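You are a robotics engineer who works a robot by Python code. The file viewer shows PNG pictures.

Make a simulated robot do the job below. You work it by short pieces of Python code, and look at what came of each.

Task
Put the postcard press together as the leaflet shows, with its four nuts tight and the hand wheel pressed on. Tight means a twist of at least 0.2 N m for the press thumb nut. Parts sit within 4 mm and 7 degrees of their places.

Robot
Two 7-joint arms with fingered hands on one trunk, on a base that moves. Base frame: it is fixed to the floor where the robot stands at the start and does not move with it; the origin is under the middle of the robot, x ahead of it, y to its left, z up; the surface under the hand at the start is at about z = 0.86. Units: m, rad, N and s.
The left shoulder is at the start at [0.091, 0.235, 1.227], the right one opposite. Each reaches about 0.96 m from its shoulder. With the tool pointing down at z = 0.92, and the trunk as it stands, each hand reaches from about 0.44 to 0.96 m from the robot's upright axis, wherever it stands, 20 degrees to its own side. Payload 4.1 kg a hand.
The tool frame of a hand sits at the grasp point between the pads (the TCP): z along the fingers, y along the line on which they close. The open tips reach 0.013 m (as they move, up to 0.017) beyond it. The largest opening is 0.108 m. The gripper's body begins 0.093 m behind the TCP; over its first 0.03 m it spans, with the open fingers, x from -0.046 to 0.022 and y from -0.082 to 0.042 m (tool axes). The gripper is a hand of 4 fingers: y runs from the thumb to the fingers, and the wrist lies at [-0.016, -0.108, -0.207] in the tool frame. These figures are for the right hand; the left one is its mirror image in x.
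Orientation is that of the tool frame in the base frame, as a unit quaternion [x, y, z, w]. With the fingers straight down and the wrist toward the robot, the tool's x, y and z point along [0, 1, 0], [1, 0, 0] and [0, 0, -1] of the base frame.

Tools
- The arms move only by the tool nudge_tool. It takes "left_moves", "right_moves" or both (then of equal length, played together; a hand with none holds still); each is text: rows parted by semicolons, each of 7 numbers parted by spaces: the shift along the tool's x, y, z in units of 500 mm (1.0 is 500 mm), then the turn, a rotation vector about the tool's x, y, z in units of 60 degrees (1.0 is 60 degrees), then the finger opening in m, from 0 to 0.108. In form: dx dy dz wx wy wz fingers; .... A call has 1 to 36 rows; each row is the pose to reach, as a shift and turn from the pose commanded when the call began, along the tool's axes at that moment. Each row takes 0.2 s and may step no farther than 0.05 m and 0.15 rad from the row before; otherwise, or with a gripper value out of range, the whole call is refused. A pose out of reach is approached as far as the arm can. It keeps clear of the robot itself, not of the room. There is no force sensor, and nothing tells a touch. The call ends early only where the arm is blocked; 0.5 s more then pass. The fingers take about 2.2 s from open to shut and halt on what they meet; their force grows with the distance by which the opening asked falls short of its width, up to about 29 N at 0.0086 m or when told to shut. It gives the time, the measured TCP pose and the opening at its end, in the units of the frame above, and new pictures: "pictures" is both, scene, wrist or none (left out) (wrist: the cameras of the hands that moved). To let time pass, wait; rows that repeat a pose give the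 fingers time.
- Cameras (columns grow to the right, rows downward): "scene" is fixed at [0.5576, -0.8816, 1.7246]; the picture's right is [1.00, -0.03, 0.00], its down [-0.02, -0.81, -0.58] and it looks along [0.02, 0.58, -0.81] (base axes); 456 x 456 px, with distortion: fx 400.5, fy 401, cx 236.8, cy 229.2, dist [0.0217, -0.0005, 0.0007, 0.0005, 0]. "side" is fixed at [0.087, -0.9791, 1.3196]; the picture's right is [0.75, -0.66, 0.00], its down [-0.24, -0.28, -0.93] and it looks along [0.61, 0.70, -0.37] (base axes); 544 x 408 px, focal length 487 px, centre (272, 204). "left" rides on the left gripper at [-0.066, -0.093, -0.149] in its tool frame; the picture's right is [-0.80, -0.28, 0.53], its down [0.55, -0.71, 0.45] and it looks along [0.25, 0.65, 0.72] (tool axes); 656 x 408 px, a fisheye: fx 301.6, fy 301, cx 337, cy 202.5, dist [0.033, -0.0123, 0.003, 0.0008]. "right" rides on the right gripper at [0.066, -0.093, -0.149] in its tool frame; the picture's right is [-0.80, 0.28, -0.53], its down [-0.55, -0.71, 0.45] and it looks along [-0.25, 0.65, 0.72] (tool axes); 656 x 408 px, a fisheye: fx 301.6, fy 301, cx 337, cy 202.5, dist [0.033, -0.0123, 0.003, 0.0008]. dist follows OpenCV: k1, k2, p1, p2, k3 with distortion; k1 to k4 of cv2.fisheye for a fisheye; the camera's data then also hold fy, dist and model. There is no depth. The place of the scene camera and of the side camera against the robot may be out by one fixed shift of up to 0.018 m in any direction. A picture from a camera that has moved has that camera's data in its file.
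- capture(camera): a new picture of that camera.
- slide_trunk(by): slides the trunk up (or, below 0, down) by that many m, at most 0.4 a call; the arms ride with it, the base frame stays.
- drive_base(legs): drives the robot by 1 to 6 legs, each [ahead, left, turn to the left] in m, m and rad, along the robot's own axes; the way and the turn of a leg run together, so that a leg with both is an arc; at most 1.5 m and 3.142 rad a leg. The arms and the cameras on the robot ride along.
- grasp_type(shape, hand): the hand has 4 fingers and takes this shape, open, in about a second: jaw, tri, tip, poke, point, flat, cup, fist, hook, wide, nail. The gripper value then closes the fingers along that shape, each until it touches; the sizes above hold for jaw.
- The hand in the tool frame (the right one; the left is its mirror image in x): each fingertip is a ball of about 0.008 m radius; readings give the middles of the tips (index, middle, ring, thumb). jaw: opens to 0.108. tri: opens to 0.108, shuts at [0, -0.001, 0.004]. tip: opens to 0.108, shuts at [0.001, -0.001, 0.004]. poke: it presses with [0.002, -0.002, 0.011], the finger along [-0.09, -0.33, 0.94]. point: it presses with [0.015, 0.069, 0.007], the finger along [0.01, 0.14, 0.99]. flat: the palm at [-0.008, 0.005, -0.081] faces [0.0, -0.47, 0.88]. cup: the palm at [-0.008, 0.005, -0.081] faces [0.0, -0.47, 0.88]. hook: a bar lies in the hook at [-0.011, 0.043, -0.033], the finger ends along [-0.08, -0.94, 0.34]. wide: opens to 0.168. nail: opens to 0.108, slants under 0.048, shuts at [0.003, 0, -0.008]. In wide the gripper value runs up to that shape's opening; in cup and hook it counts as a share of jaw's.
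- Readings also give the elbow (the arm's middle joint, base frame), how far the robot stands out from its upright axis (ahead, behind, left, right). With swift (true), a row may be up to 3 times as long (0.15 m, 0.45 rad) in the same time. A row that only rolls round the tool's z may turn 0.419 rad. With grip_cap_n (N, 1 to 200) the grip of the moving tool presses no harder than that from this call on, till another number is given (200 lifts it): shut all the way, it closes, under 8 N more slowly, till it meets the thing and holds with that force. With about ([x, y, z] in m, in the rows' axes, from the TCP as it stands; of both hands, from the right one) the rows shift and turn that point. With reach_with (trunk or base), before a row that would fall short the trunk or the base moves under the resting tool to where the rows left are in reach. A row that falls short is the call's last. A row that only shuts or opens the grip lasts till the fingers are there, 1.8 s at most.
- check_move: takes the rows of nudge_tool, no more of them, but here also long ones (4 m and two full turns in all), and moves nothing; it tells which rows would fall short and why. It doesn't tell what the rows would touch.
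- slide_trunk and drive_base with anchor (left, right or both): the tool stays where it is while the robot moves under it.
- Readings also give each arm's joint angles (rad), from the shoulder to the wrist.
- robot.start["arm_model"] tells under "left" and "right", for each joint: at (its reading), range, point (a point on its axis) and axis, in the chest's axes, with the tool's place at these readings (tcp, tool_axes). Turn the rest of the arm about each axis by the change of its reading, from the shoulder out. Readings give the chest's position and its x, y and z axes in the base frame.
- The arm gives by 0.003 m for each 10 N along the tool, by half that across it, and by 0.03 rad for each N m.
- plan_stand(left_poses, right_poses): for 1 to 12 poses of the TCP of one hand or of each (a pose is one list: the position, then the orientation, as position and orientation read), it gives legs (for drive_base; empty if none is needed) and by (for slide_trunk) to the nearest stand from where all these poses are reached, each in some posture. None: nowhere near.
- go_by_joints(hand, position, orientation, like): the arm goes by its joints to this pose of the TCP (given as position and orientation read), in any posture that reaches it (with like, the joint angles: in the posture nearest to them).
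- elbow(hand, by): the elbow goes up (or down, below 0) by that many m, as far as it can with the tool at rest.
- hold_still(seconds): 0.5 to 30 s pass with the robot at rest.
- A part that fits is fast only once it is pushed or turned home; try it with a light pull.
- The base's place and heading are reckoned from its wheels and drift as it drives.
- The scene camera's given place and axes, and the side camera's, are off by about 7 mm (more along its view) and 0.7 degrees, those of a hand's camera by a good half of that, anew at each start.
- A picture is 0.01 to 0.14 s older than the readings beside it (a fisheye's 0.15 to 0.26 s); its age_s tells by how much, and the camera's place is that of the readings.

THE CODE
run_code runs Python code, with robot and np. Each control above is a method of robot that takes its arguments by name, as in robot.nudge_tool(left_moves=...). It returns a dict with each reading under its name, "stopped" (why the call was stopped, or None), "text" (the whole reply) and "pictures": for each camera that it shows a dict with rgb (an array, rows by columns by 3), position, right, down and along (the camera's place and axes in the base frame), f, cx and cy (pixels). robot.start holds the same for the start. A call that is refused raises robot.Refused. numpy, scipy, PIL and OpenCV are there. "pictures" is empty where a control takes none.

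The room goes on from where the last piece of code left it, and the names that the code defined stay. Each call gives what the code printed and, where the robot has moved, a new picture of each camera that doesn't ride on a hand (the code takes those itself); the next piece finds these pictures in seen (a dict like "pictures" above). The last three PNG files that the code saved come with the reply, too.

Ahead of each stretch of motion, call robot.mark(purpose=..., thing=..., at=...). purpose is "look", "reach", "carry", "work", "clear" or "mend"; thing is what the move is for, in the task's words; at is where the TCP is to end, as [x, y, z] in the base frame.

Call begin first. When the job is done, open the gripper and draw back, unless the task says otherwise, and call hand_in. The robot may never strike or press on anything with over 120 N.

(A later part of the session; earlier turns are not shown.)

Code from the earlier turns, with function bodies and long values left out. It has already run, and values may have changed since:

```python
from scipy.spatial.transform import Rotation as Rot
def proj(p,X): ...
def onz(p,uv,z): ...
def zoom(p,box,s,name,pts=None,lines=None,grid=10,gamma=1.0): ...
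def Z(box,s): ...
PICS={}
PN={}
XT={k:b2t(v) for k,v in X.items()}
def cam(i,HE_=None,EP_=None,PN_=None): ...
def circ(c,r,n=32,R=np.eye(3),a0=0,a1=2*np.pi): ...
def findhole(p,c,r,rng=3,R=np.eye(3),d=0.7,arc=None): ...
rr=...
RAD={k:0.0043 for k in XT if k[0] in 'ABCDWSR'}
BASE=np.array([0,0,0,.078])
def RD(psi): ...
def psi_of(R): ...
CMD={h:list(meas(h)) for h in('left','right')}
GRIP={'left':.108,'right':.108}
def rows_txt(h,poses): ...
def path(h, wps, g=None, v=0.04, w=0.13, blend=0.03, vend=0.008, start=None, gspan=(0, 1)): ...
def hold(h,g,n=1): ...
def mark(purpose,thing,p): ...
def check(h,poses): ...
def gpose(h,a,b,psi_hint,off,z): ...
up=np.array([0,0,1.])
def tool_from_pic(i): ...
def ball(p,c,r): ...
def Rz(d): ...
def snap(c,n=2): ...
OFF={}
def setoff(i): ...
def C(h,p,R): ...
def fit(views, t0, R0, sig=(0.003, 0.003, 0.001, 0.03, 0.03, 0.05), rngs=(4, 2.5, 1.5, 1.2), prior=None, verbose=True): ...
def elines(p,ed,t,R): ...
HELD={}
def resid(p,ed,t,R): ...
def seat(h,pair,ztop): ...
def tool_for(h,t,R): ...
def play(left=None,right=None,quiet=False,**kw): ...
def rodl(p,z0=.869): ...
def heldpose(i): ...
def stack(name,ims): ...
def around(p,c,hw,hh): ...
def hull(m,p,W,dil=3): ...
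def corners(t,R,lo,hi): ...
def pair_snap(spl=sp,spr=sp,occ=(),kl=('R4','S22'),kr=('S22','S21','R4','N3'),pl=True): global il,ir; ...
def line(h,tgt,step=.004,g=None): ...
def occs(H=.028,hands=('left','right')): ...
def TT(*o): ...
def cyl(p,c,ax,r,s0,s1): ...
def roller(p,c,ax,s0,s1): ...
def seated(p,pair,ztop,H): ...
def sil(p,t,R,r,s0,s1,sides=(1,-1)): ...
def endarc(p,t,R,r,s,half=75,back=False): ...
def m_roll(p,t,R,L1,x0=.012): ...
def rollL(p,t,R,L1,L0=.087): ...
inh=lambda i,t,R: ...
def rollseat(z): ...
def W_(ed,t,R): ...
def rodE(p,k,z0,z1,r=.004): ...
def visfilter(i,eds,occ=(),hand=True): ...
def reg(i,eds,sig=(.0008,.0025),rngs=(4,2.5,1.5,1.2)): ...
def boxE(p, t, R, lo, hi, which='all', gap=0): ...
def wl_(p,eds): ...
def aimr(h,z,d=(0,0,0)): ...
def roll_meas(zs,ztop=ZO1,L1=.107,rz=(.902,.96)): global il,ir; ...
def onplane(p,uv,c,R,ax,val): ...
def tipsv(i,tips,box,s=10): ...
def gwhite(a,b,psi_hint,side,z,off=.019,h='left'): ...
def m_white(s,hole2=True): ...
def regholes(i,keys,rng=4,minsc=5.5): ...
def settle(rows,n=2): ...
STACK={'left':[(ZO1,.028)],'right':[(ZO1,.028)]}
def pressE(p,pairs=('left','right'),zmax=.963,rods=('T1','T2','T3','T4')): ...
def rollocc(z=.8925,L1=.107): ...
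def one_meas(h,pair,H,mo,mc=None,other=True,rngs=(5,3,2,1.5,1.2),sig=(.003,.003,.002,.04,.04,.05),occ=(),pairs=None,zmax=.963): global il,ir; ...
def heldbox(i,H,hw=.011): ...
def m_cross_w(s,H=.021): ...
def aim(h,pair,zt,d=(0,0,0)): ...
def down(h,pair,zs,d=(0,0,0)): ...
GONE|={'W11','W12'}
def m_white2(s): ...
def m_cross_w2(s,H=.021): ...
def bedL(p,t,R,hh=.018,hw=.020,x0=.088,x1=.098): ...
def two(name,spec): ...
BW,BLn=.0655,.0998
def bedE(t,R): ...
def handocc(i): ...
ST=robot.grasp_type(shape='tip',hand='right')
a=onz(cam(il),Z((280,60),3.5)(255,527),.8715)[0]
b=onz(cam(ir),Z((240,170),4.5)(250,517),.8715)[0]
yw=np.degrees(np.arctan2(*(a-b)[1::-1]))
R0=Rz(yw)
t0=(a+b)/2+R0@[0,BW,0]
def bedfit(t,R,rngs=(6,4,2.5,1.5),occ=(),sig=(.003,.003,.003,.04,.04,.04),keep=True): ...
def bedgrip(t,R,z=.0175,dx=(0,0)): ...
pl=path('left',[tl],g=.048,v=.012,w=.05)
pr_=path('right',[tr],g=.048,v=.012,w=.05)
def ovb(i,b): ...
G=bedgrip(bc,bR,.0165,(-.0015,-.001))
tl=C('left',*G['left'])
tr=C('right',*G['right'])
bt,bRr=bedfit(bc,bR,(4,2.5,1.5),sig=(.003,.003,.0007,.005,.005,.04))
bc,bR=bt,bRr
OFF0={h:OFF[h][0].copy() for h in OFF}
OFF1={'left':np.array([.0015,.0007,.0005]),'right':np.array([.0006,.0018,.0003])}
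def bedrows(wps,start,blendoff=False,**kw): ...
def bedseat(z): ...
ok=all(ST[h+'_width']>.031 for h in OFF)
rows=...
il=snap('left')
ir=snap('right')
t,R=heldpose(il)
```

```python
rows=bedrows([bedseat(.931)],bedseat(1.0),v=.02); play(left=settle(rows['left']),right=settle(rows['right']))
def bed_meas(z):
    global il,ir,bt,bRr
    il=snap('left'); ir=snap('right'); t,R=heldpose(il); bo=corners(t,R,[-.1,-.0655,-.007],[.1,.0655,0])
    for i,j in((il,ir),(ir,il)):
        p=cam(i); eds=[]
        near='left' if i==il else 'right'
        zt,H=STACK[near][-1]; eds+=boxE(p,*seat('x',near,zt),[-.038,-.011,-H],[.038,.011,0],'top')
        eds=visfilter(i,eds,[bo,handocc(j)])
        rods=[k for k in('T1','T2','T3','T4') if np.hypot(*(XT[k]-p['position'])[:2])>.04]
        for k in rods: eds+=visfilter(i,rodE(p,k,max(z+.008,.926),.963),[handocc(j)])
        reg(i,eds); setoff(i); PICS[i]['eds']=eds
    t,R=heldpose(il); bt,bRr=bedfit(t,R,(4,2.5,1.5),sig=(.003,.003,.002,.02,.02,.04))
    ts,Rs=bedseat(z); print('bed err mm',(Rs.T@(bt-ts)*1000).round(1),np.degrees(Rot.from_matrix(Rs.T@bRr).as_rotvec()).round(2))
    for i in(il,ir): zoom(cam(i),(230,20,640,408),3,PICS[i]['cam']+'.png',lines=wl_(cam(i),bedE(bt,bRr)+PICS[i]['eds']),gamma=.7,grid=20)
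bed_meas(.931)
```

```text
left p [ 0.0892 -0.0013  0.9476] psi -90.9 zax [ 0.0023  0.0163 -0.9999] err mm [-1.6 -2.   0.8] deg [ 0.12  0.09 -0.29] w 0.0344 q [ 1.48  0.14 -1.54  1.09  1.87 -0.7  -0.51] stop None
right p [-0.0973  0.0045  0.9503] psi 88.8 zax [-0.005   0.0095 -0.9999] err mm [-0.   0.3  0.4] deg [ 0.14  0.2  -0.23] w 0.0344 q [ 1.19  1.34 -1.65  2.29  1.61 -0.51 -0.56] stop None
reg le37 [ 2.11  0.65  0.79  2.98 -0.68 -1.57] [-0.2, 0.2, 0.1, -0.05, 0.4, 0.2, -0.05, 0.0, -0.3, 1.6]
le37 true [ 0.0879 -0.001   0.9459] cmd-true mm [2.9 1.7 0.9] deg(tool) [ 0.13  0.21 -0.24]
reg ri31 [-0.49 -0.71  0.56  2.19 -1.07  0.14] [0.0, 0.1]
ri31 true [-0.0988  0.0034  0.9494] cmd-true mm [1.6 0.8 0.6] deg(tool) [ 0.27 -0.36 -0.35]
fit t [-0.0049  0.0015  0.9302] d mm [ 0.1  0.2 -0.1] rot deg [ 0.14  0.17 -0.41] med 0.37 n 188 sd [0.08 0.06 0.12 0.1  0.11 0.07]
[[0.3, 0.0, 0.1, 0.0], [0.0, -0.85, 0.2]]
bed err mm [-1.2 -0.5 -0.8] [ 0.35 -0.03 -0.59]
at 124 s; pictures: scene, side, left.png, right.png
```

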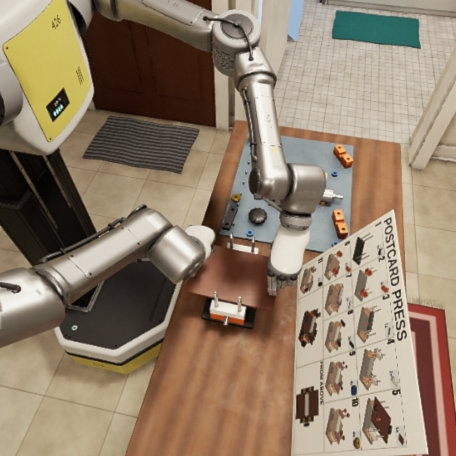

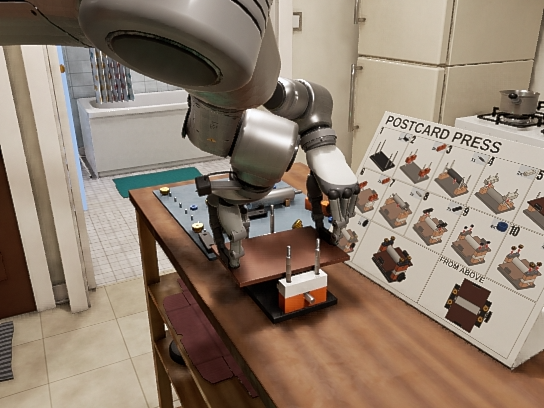

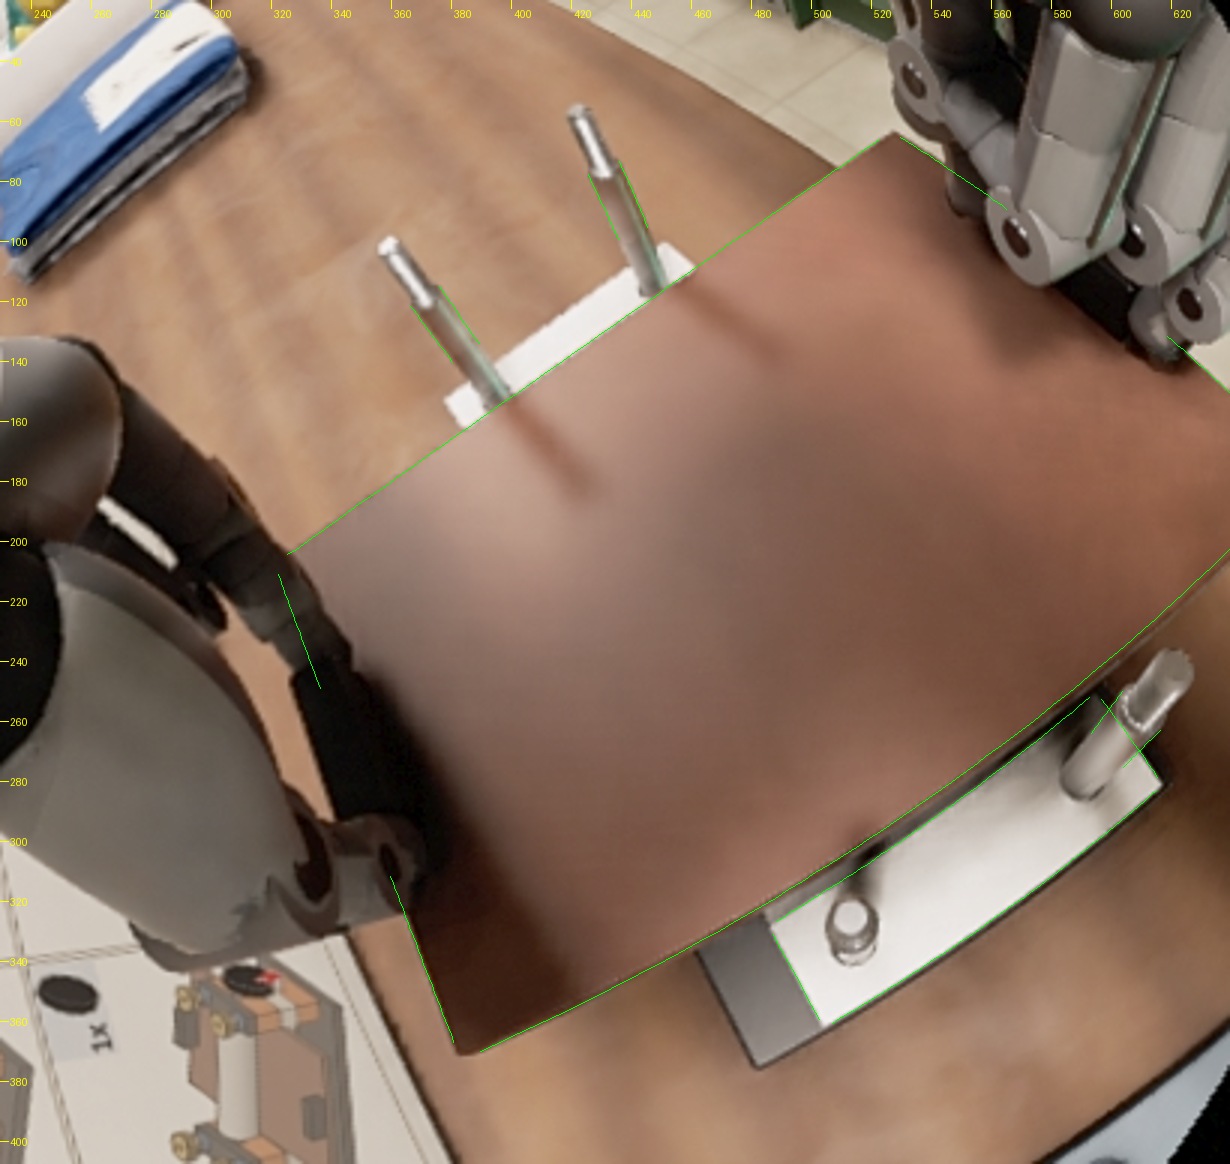

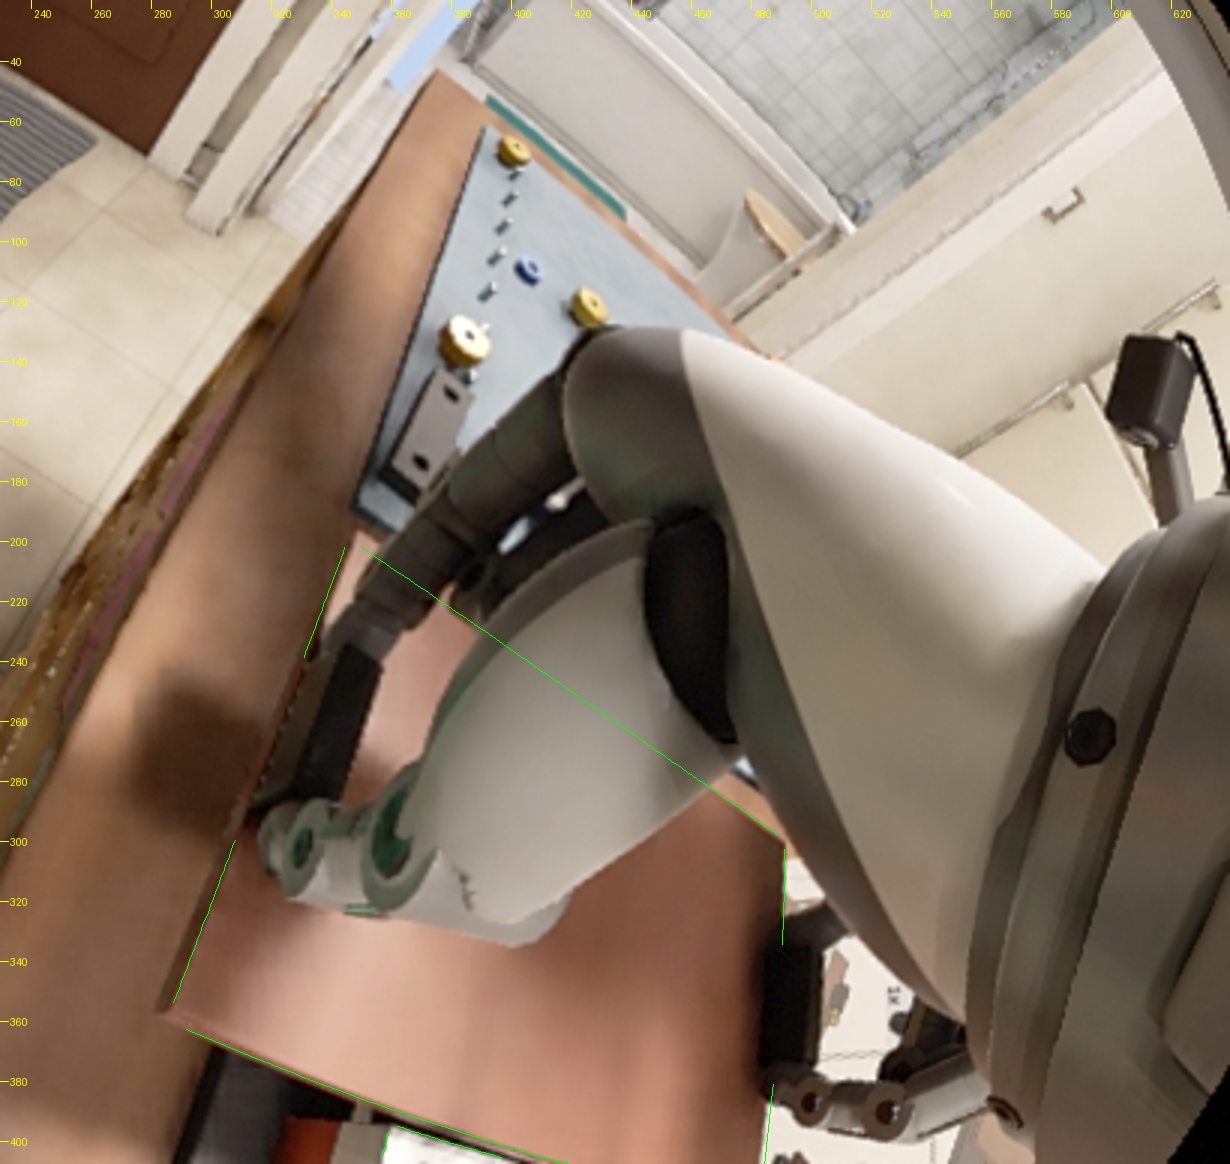

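```python
def bedz(zs,d=(0,0,0)):
    out={}
    for h in('left','right'): out[h]=[(*C(h,*tool_for(h,bedseat(z)[0]+d,bedseat(z)[1])),0) for z in zs]
    return out
rows=bedz([.930,.928,.925,.922,.919]); play(left=settle(rows['left']),right=settle(rows['right']))
print(ST['left_fingertips'],ST['right_fingertips']); bed_meas(.918)
isd=snap('side'); zoom(cam(isd),(215,215,365,325),8,'s.png',lines=wl_(cam(isd),bedE(*bedseat(.918))),gamma=.7)
```

```text
left p [0.0905 0.0008 0.9355] psi -90.3 zax [ 0.0009  0.0102 -0.9999] err mm [-1.6 -1.5 -0.1] deg [ 0.12  0.12 -0.18] w 0.0344 q [ 1.47  0.14 -1.54  1.1   1.86 -0.69 -0.51] stop None
right p [-0.0965  0.0031  0.9374] psi 89.7 zax [-0.0047  0.0055 -1.    ] err mm [-0.5 -0.8 -1.4] deg [0.26 0.14 0.11] w 0.0344 q [ 1.2   1.32 -1.68  2.27  1.62 -0.5  -0.59] stop None
[[-0.0014, 0.0249, 0.0042], [0.0087, -0.0032, -0.063], [0.0271, -0.0038, -0.071], [0.0015, -0.0252, 0.0025]] [[0.0011, 0.0234, 0.0039], [-0.0086, -0.0022, -0.0631], [-0.0273, -0.005, -0.0712], [-0.002, -0.0262, 0.0027]]
reg le38 [ 0.55  0.03  0.53  1.25 -1.   -2.44] [-0.3, 0.1, 0.0, 0.2, -0.1, 0.3, -0.05, 0.3, -0.2, -0.2]
le38 true [0.089  0.0011 0.9344] cmd-true mm [3.1 1.2 1.2] deg(tool) [ 0.1   0.18 -0.24]
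reg ri32 [ 0.05 -0.12  0.08  0.35  0.05 -0.15] [0.0, -0.05]
ri32 true [-0.0979  0.0022  0.9363] cmd-true mm [1.8 1.7 2.5] deg(tool) [ 0.15 -0.22  0.08]
fit t [-0.0039  0.0022  0.9186] d mm [-0.1 -0.4 -0.1] rot deg [-0.81 -0.47  0.16] med 0.48 n 175 sd [0.08 0.07 0.14 0.12 0.11 0.06]
[[0.3, -0.6, 0.0, 0.1], [0.1, -0.65, 0.05]]
bed err mm [-0.2  0.1  0.6] [-0.77 -0.51  0.17]
at 126 s; pictures: scene, side, left.png, right.png, s.png
```

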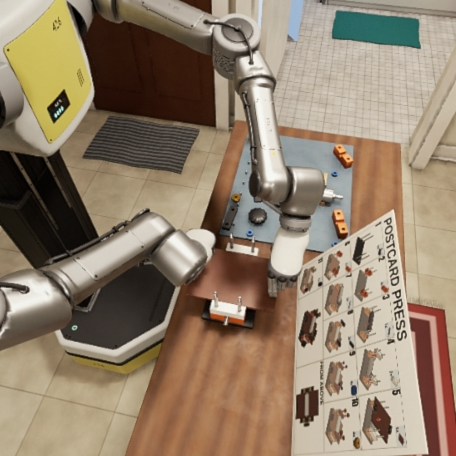

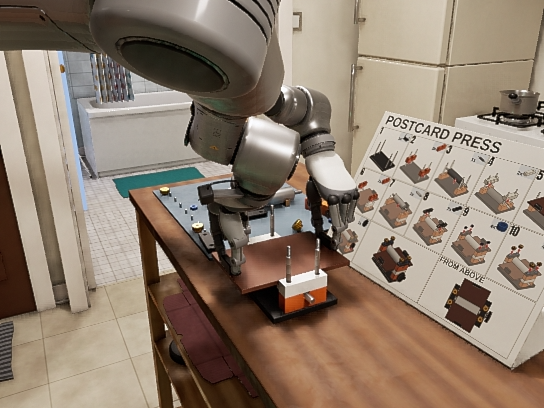

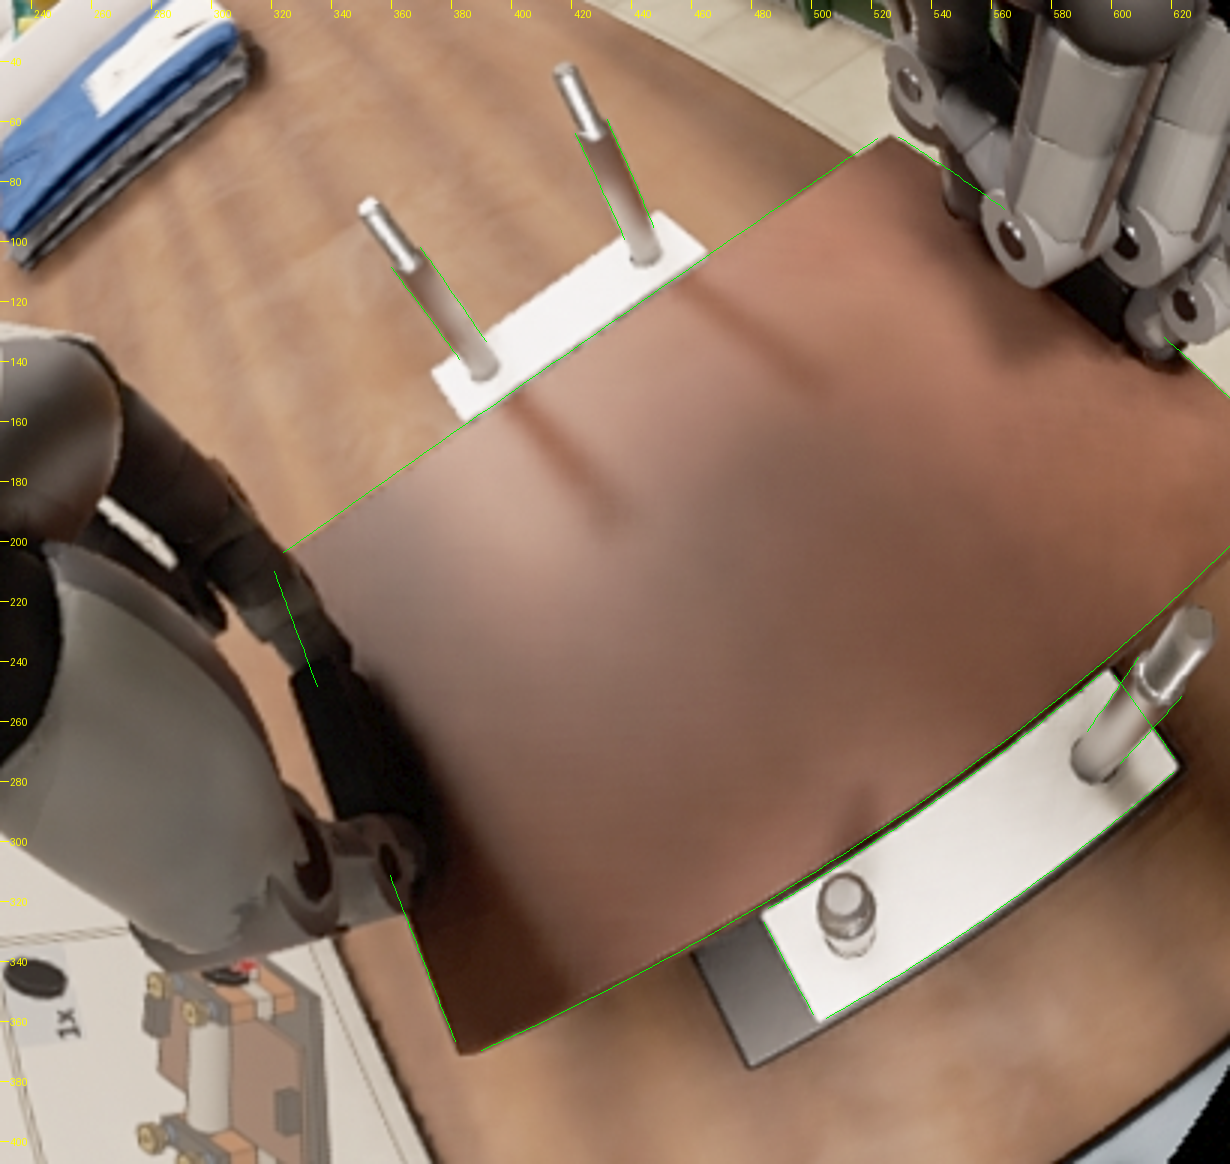

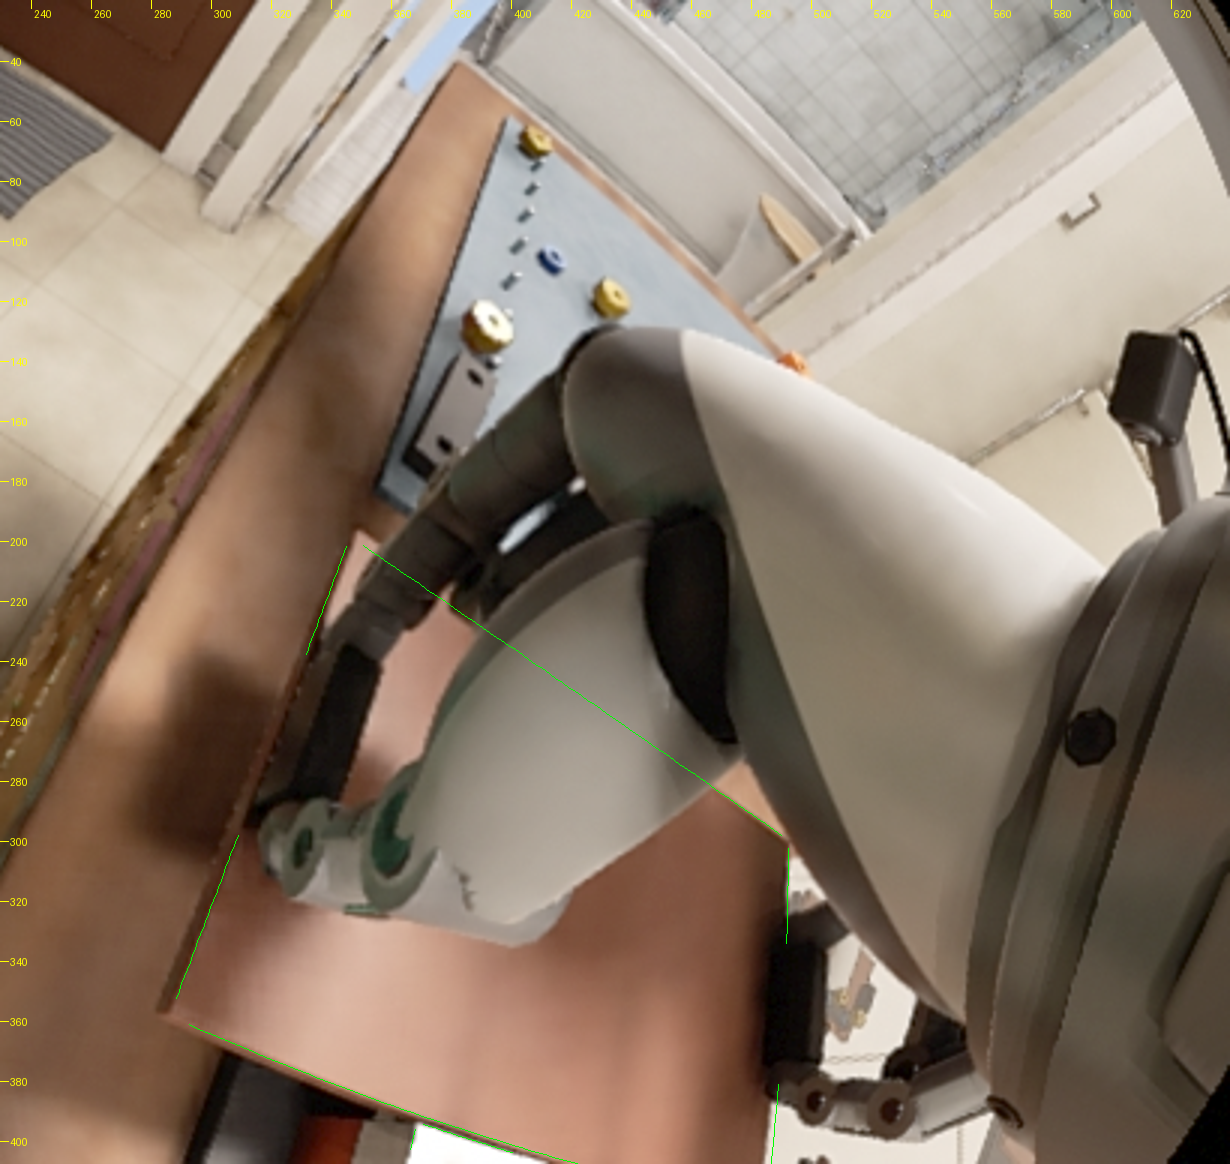

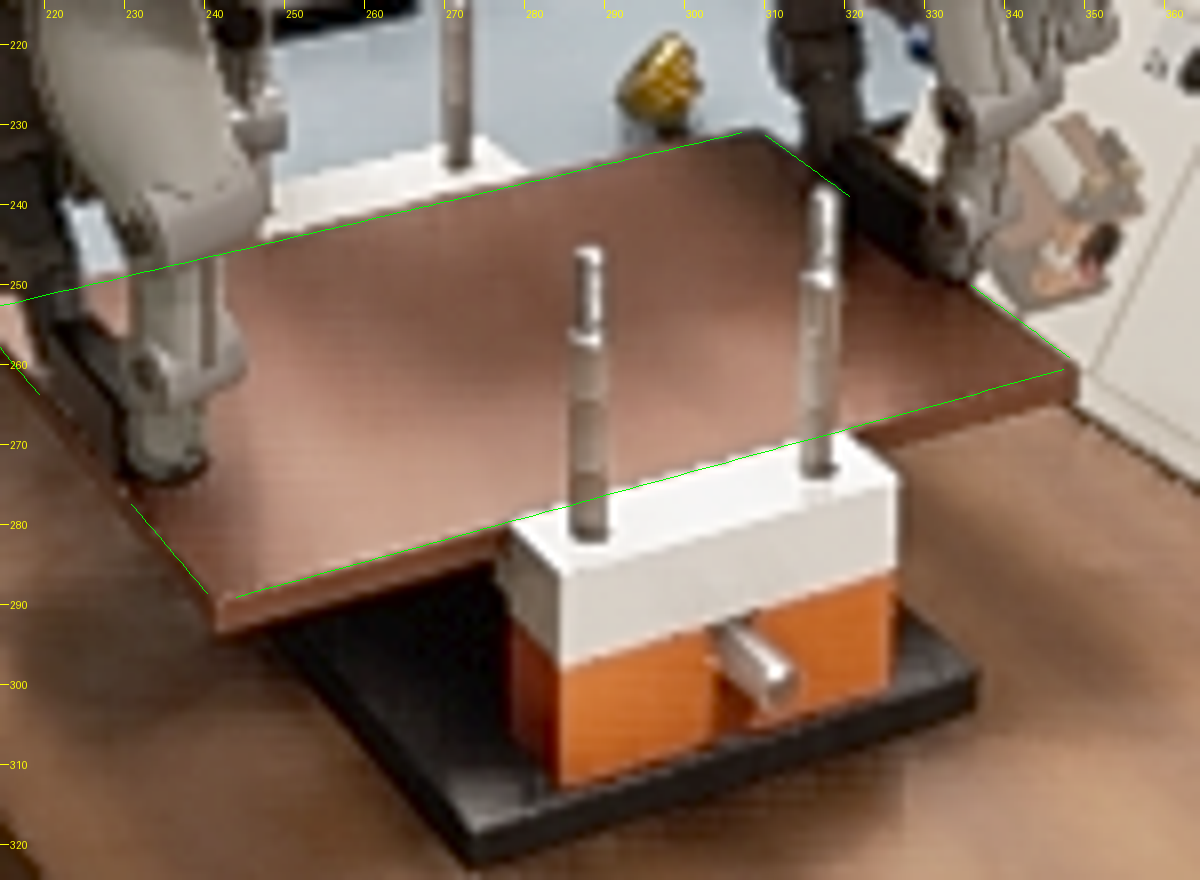

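```python
import inspect
mark('clear','bed',[0.092,0.002,1.01])
rows={}
for h in ('left','right'):
    p,R=CMD[h]; r=hold(h,0.052,1)
    GRIP[h]=0.052
    r+=path(h,[(np.r_[p[:2],1.012],None)],g=0.06,v=.035,gspan=(.4,1))
    rows[h]=r
n=max(len(r) for r in rows.values())
for h in rows: rows[h]=settle(rows[h],n-len(rows[h])+1)
print(n)
r=play(left=rows['left'],right=rows['right'],grip_cap_n=200)
il=snap('left'); ir=snap('right')
stack('a.png',[zoom(cam(il),(0,0,656,408),1.4,None,grid=50),zoom(cam(ir),(0,0,656,408),1.4,None,grid=50)])
```

```text
6
left p [0.0913 0.0033 1.0147] psi -90.3 zax [ 0.0006  0.0121 -0.9999] err mm [-0.7  1.   2.7] deg [ 0.24  0.14 -0.18] w 0.061 q [ 1.56  0.22 -1.5   1.2   1.87 -0.74 -0.43] stop None
right p [-0.0962  0.0035  1.0119] psi 89.9 zax [-0.0044  0.0035 -1.    ] err mm [-0.2 -0.4 -0.1] deg [0.15 0.13 0.22] w 0.0614 q [ 1.3   1.41 -1.59  2.35  1.78 -0.61 -0.6 ] stop None
at 129 s; pictures: scene, side, a.png
```

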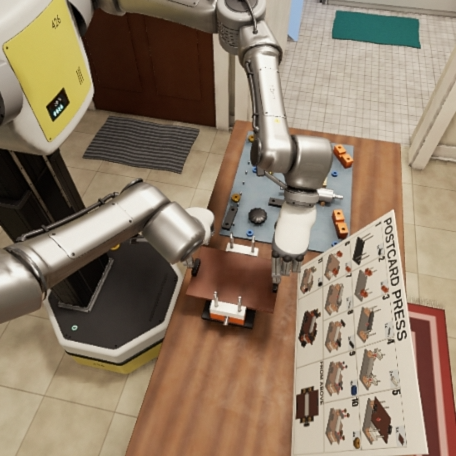

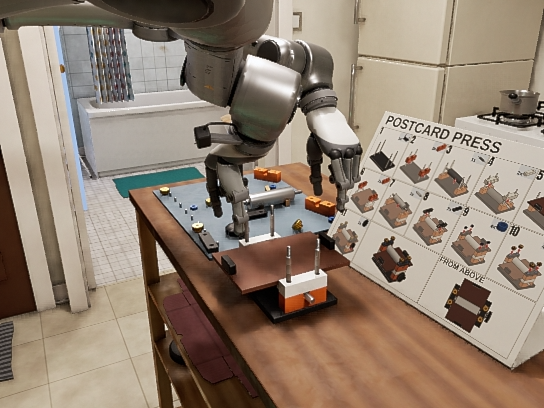

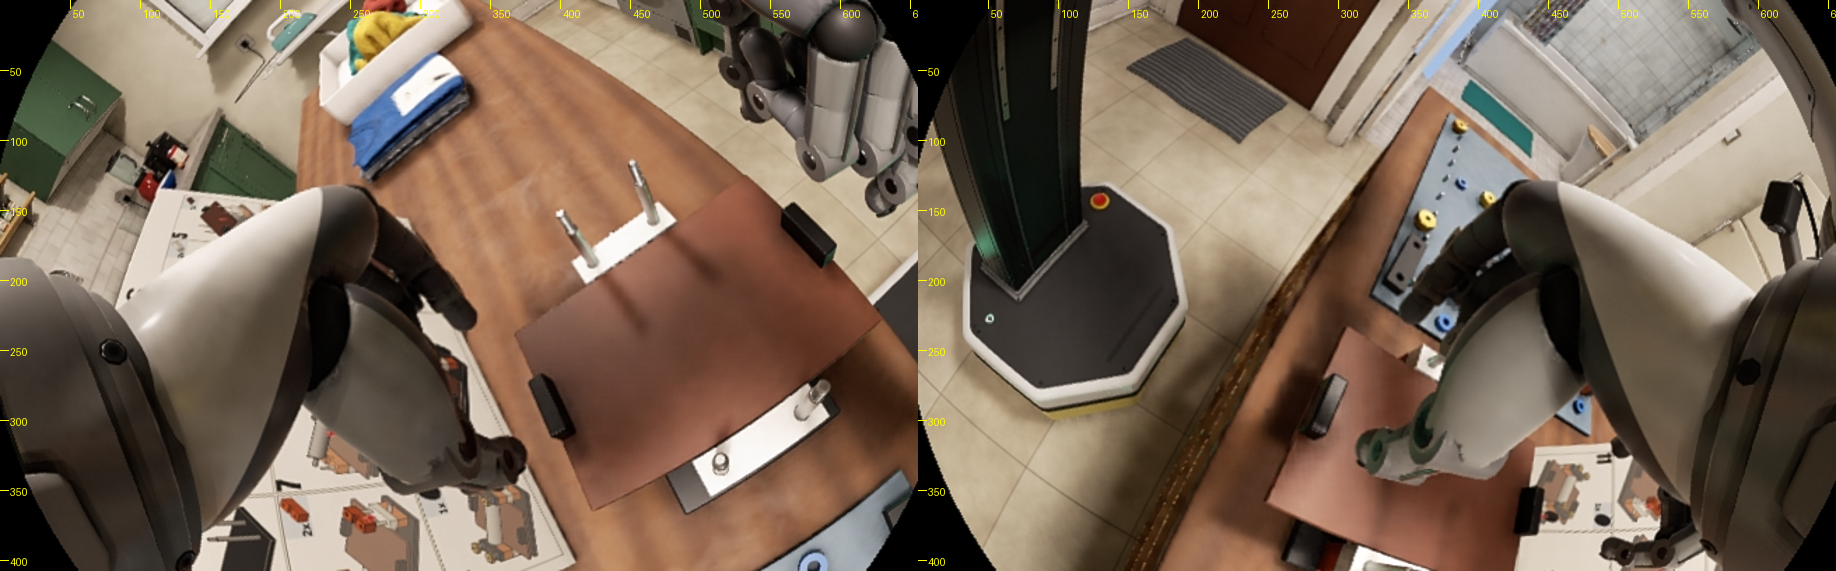

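```python
p=cam(il); eds=visfilter(il,pressE(p,zmax=.963)); reg(il,eds); setoff(il)
t,R=bedseat(0.918)
ed=[((W-t)@R,Tn@R) for W,Tn in visfilter(il,bedE(t,R),[handocc(ir)])]
t2,R2=fit([(cam(il),ed)],t,R,sig=(.003,.003,.001,.02,.02,.03),rngs=(5,3,2,1.5))
zoom(cam(il),(350,90,656,400),3.2,'a.png',lines=elines(cam(il),ed,t2,R2)+wl_(cam(il),eds),grid=50)
isc=snap('scene'); isd=snap('side')
ks=[k for k in XT if k[0] in 'ABNRS' and k not in GONE]
stack('b.png',[zoom(cam(isc),(215,120,370,260),6,None,pts=proj(cam(isc),np.array([XT[k] for k in ks])),grid=20),zoom(cam(isd),(150,155,345,265),5,None,pts=proj(cam(isd),np.array([XT[k] for k in ks])),grid=20)])
pA,RA=gpose('left',XT['A1'],XT['A2'],38,.02,.89); pB,RB=gpose('right',XT['B1'],XT['B2'],17,.02,.89)
print(pA,psi_of(RA),pB,psi_of(RB))
rl=path('left',[(pA+up*.13,RA),(pA+up*.05,RA)],g=.034,v=.045); check('left',rl)
rr=path('right',[(np.array([-0.03,0.06,1.04]),RD(70)),(pB+up*.13,RB),(pB+up*.05,RB)],g=.034,v=.045); check('right',rr)
print(len(rl),len(rr))
```

```text
reg le39 [ 0.69  0.82  0.99 -0.65  0.59 -1.77] [-0.3, -0.6, 0.2, 0.2, 0.1, -0.2, -0.1, 0.2, -0.35, 0.0, -0.3, -0.2, 0.4, 0.3, 0.5, 0.1, 0.15, -0.1, -0.2, 0.0]
le39 true [0.0903 0.0027 1.0116] cmd-true mm [ 1.8 -0.4  0.4] deg(tool) [-0.05  0.2  -0.24]
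fit t [-0.0033  0.0028  0.9182] d mm [0.4 0.8 0.2] rot deg [-1.56  0.65 -1.06] med 0.29 n 194 sd [0.18 0.08 0.19 0.18 0.28 0.07]
Traceback (most recent call last):
  File "code73", line 10, in <module>
    pA,RA=gpose('left',XT['A1'],XT['A2'],38,.02,.89); pB,RB=gpose('right',XT['B1'],XT['B2'],17,.02,.89)
          ~~~~~^^^^^^^^^^^^^^^^^^^^^^^^^^^^^^^^^^^^^
  File "code15", line 3, in gpose
    c=mid(a,b); psi=axang(a,b)+90; psi+=180*round((psi_hint-psi)/180); R=RD(psi)
  File "code13", line 2, in mid
    def mid(a,b): return (XT[a]+XT[b])/2
                          ~~^^^
TypeError: unhashable type: 'numpy.ndarray'
at 129 s; pictures: a.png, b.png
```

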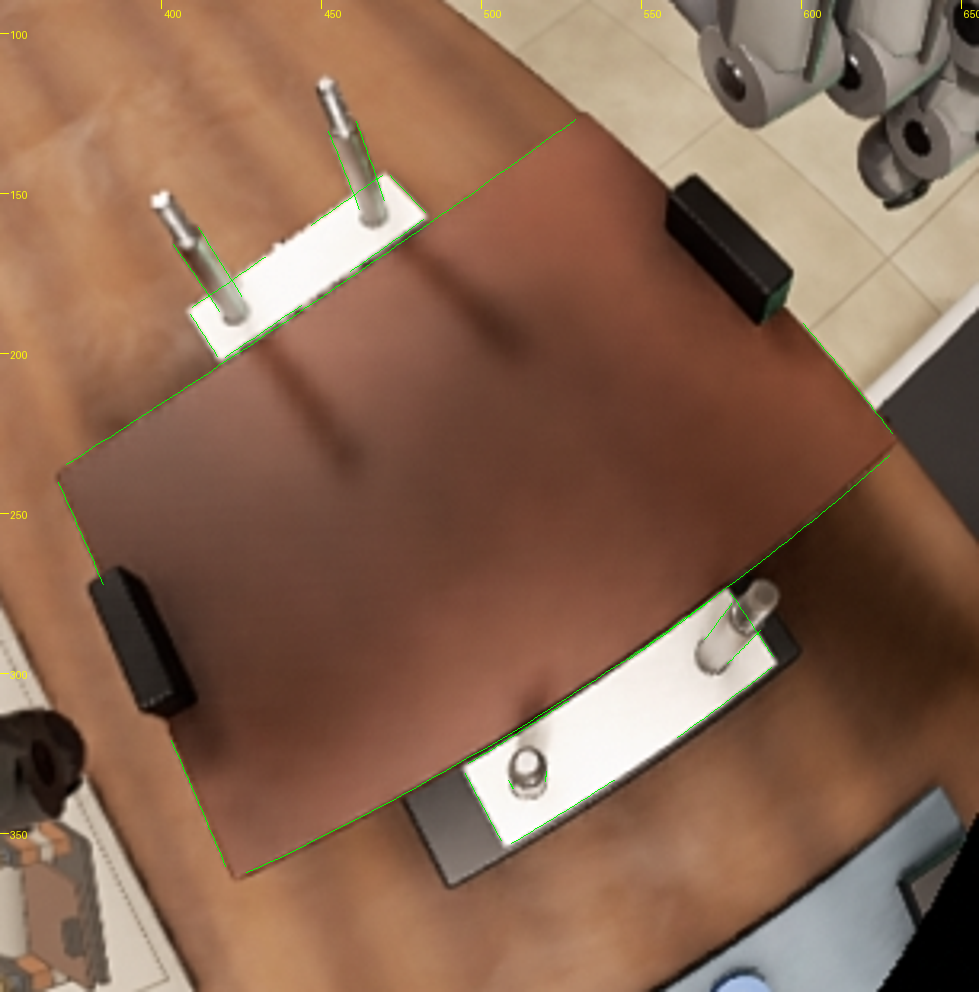

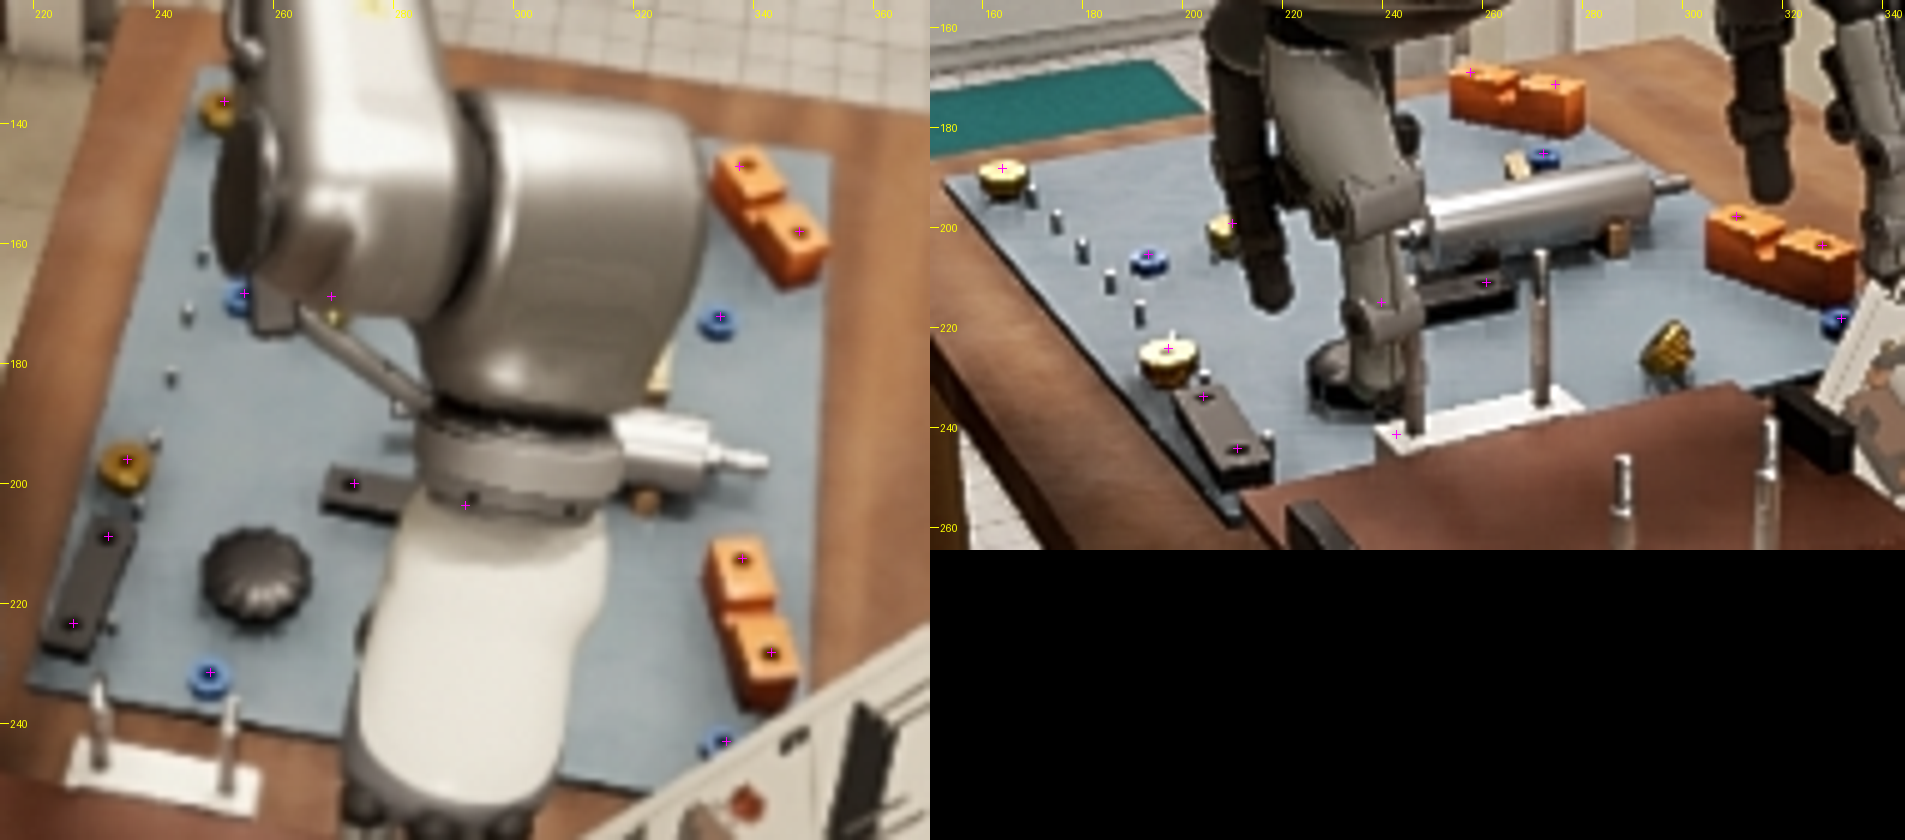

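```python
pA,RA=gpose('left','A1','A2',38,.02,.89); pB,RB=gpose('right','B1','B2',17,.02,.89)
print(pA,psi_of(RA),pB,psi_of(RB))
rl=path('left',[(pA+up*.13,RA),(pA+up*.05,RA)],g=.034,v=.045); check('left',rl)
rr=path('right',[(np.array([-0.03,0.06,1.04]),RD(70)),(pB+up*.13,RB),(pB+up*.05,RB)],g=.034,v=.045); check('right',rr)
print(len(rl),len(rr))
for i in range(0,max(len(rl),len(rr)),2):
    a=rl[min(i,len(rl)-1)]; b=rr[min(i,len(rr)-1)]
    print(i,a[0].round(3),round(psi_of(a[1])),b[0].round(3),round(psi_of(b[1])),np.linalg.norm(a[0]-b[0]).round(3))
```

```text
[0.2144 0.5155 0.89  ] 37.46157317550991 [0.2389 0.2207 0.89  ] 16.84615488243628
every row is in reach
left fingertips at the last pose, as now bent (base frame): [[0.951, 0.032, 0.937], [0.91, 0.024, 0.992], [0.899, 0.038, 1.001], [0.881, 0.005, 0.938]]
right hand would fall short: row 7, 8, 9, 10, 11, 12, 13, 14, 15 (row 7: the arm would meet the other arm; short by 0.04 m and 0.122 rad; another posture of the arm reaches the last pose; with reach_with the robot looks for a place from which the rows are in reach)
right fingertips at the last pose, as now bent (base frame): [[0.91, -0.272, 0.936], [0.869, -0.283, 0.991], [0.866, -0.301, 1.0], [0.
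22 15
0 [0.095 0.014 1.012] -87 [-0.087  0.012  1.016] 87 0.181
2 [0.106 0.061 1.013] -75 [-0.049  0.044  1.032] 76 0.157
4 [0.12  0.121 1.014] -61 [0.014 0.086 1.037] 61 0.114
6 [0.134 0.18  1.015] -46 [0.087 0.13  1.031] 47 0.071
8 [0.149 0.239 1.016] -31 [0.159 0.173 1.026] 33 0.068
10 [0.163 0.299 1.017] -16 [0.227 0.214 1.018] 19 0.107
12 [0.177 0.358 1.018] -2 [0.239 0.221 0.97 ] 17 0.158
14 [0.191 0.418 1.018] 13 [0.239 0.221 0.94 ] 17 0.217
16 [0.205 0.477 1.019] 28 [0.239 0.221 0.94 ] 17 0.271
18 [0.214 0.515 0.998] 37 [0.239 0.221 0.94 ] 17 0.301
20 [0.214 0.516 0.952] 37 [0.239 0.221 0.94 ] 17 0.296
at 129 s; pictures: scene, side
```

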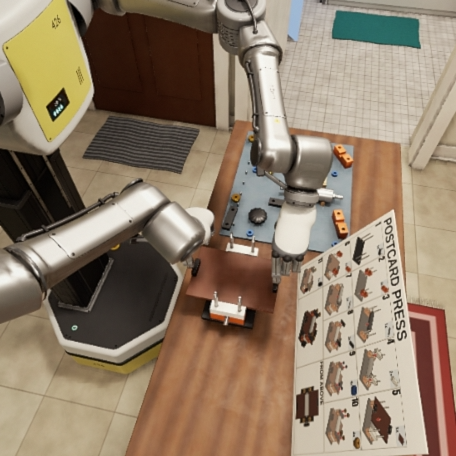

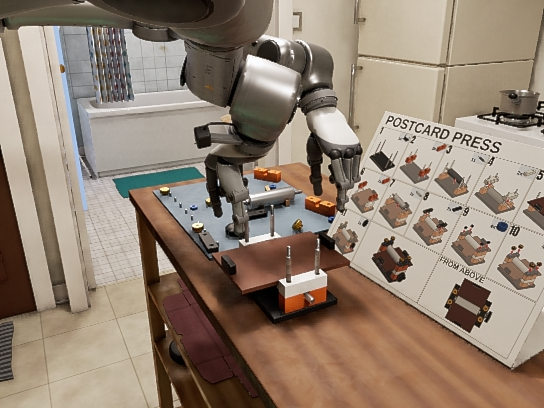

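```python
def check2(l=None,r=None):
    seq={h:list(v) for h,v in(('left',l),('right',r)) if v}; n=max(len(v) for v in seq.values())
    for h in seq: seq[h]+=[seq[h][-1]]*(n-len(seq[h]))
    t=robot.check_move(**{h+'_moves':rows_txt(h,v[:36]) for h,v in seq.items()})['text']
    print('\n'.join(x[:300] for x in t.split('\n') if 'fingertips' not in x)); return 'fall short' not in t
def shape(h,s):
    global ST
    ST=robot.grasp_type(shape=s,hand=h); GRIP[h]=0.108
def mk():
    rl=path('left',[(pA+up*.12,RA),(pA+up*.045,RA)],g=.036,v=.045,gspan=(0,.7))
    rr=hold('right',GRIP['right'],5)+path('right',[(np.array([-0.03,0.06,1.035]),RD(70)),(pB+up*.12,RB),(pB+up*.045,RB)],g=.036,v=.04,gspan=(0,.7))
    return rl,rr
rl,rr=mk()
if check2(rl,rr):
    mark('reach','orange blocks',pA)
    shape('left','tri'); shape('right','tri')
    rl,rr=mk(); n=max(len(rl),len(rr))+1
    play(left=settle(rl,n-len(rl)),right=settle(rr,n-len(rr)))
    il=snap('left'); ir=snap('right')
    stack('a.png',[zoom(cam(i),(0,0,656,408),1.4,None,pts=proj(cam(i),np.array([XT[k] for k in ks])),grid=50) for i in (il,ir)])
```

```text
every row is in reach
left p [0.2151 0.5143 0.9346] psi 37.4 zax [-0.0013 -0.0038 -1.    ] err mm [ 0.7 -1.2 -0.4] deg [-0.22  0.08 -0.08] w 0.0363 q [ 1.31  0.88 -1.75  1.53  0.82 -1.12  1.95] stop None
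right p [0.2386 0.2191 0.9328] psi 17.0 zax [ 0.0017 -0.001  -1.    ] err mm [-0.4 -1.6 -2.2] deg [-0.06 -0.1   0.18] w 0.0371 q [ 1.27  0.44 -1.51  1.25  0.81 -0.84  1.11] stop None
at 136 s; pictures: scene, side, a.png
```

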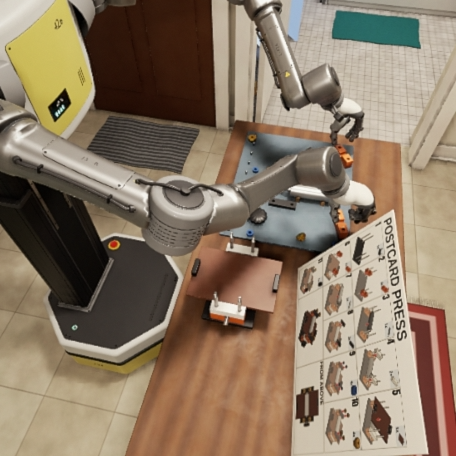

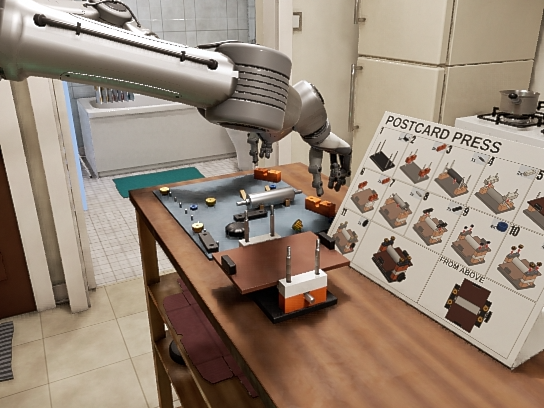

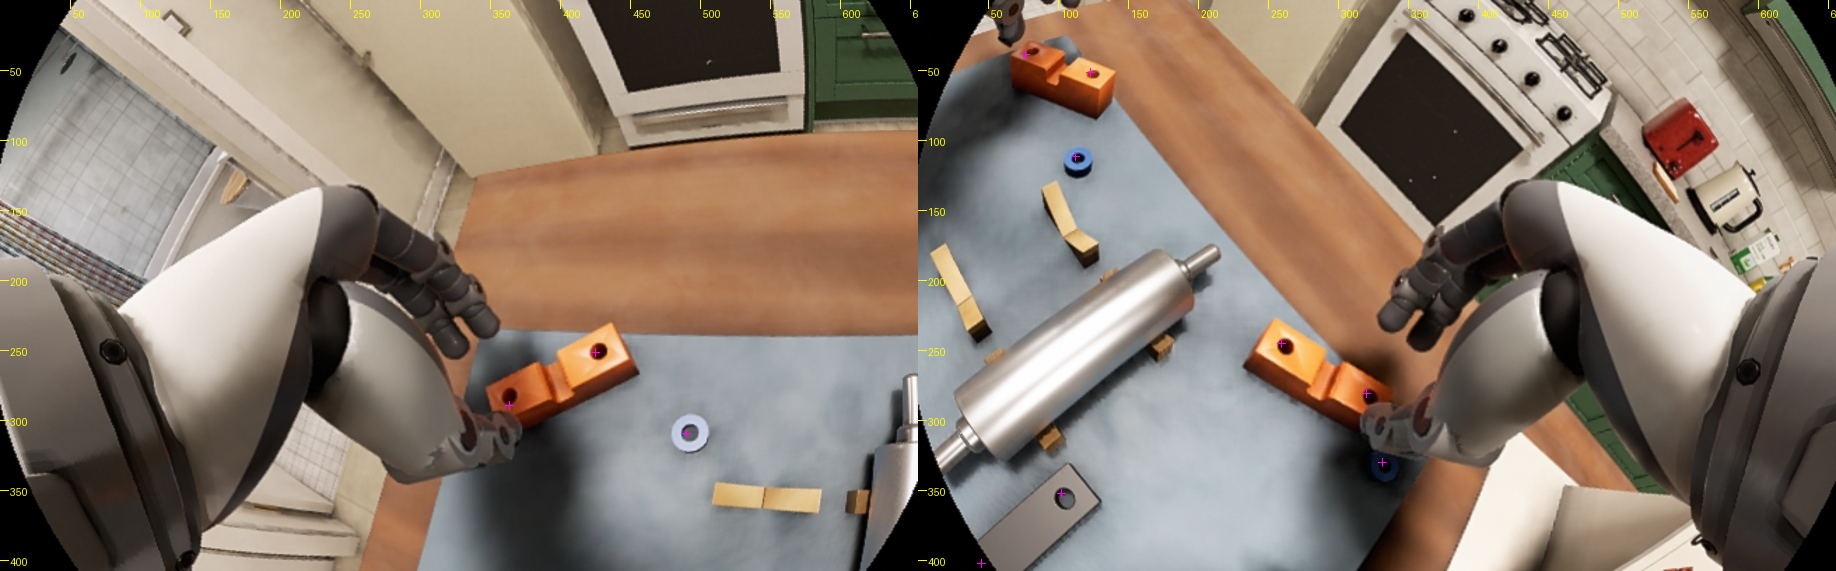

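```python
def relocate(i,keys,rng=9,z=None):
    PN.pop(i,None); p=cam(i); out={}
    for k in keys:
        uv,sc,b=findhole(p,XT[k],RAD[k],rng); w=onz(p,uv,XT[k][2] if z is None else z); w=np.ravel(w); out[k]=w
        print(k,w.round(4),'d mm',((w-XT[k])*1000).round(1),'sc',round(sc,1))
    return out
a=relocate(il,['A1','A2','R2']); print(np.linalg.norm(a['A1']-a['A2']))
b=relocate(ir,['B1','B2','R2','R3','S11','A1','A2'],rng=6); print(np.linalg.norm(b['B1']-b['B2']))
setoff(il); setoff(ir)
stack('a.png',[zoom(cam(i),around(cam(i),(o[k1]+o[k2])/2,75,65),6,None,lines=[proj(cam(i),circ(o[k],RAD[k],32)) for k in (k1,k2)],grid=20) for i,o,k1,k2 in ((il,a,'A1','A2'),(ir,b,'B1','B2'))])
```

```text
A1 [0.2154 0.5213 0.8925] d mm [4.7 1.  0. ] sc 11.7
A2 [0.2432 0.4771 0.8925] d mm [ 0.8 -1.9  0. ] sc 17.9
R2 [0.2105 0.4302 0.8728] d mm [ 0.4 -1.9  0. ] sc 18.4
0.05218957367551476
B1 [0.2261 0.2619 0.8925] d mm [ 0.5 -2.7  0. ] sc 18.3
B2 [0.241  0.2123 0.8925] d mm [ 0.4 -2.6  0. ] sc 12.1
R2 [0.211  0.4296 0.8728] d mm [ 0.8 -2.5  0. ] sc 17.5
R3 [0.2271 0.1755 0.8728] d mm [-0.2 -2.5  0. ] sc 6.9
S11 [0.1006 0.2801 0.8765] d mm [-0.6 -2.9  0. ] sc 12.2
A1 [0.2162 0.5205 0.8925] d mm [5.4 0.2 0. ] sc 13.6
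A2 [0.2435 0.4762 0.8925] d mm [ 1.1 -2.8  0. ] sc 17.1
0.05181255695095838
le40 true [0.2168 0.514  0.9341] cmd-true mm [-2.4  1.6  0.9] deg(tool) [-0.24  0.3  -0.13]
ri34 true [0.2375 0.2201 0.9325] cmd-true mm [1.5 0.6 2.5] deg(tool) [ 0.23 -0.02 -0.04]
at 136 s; pictures: a.png
```

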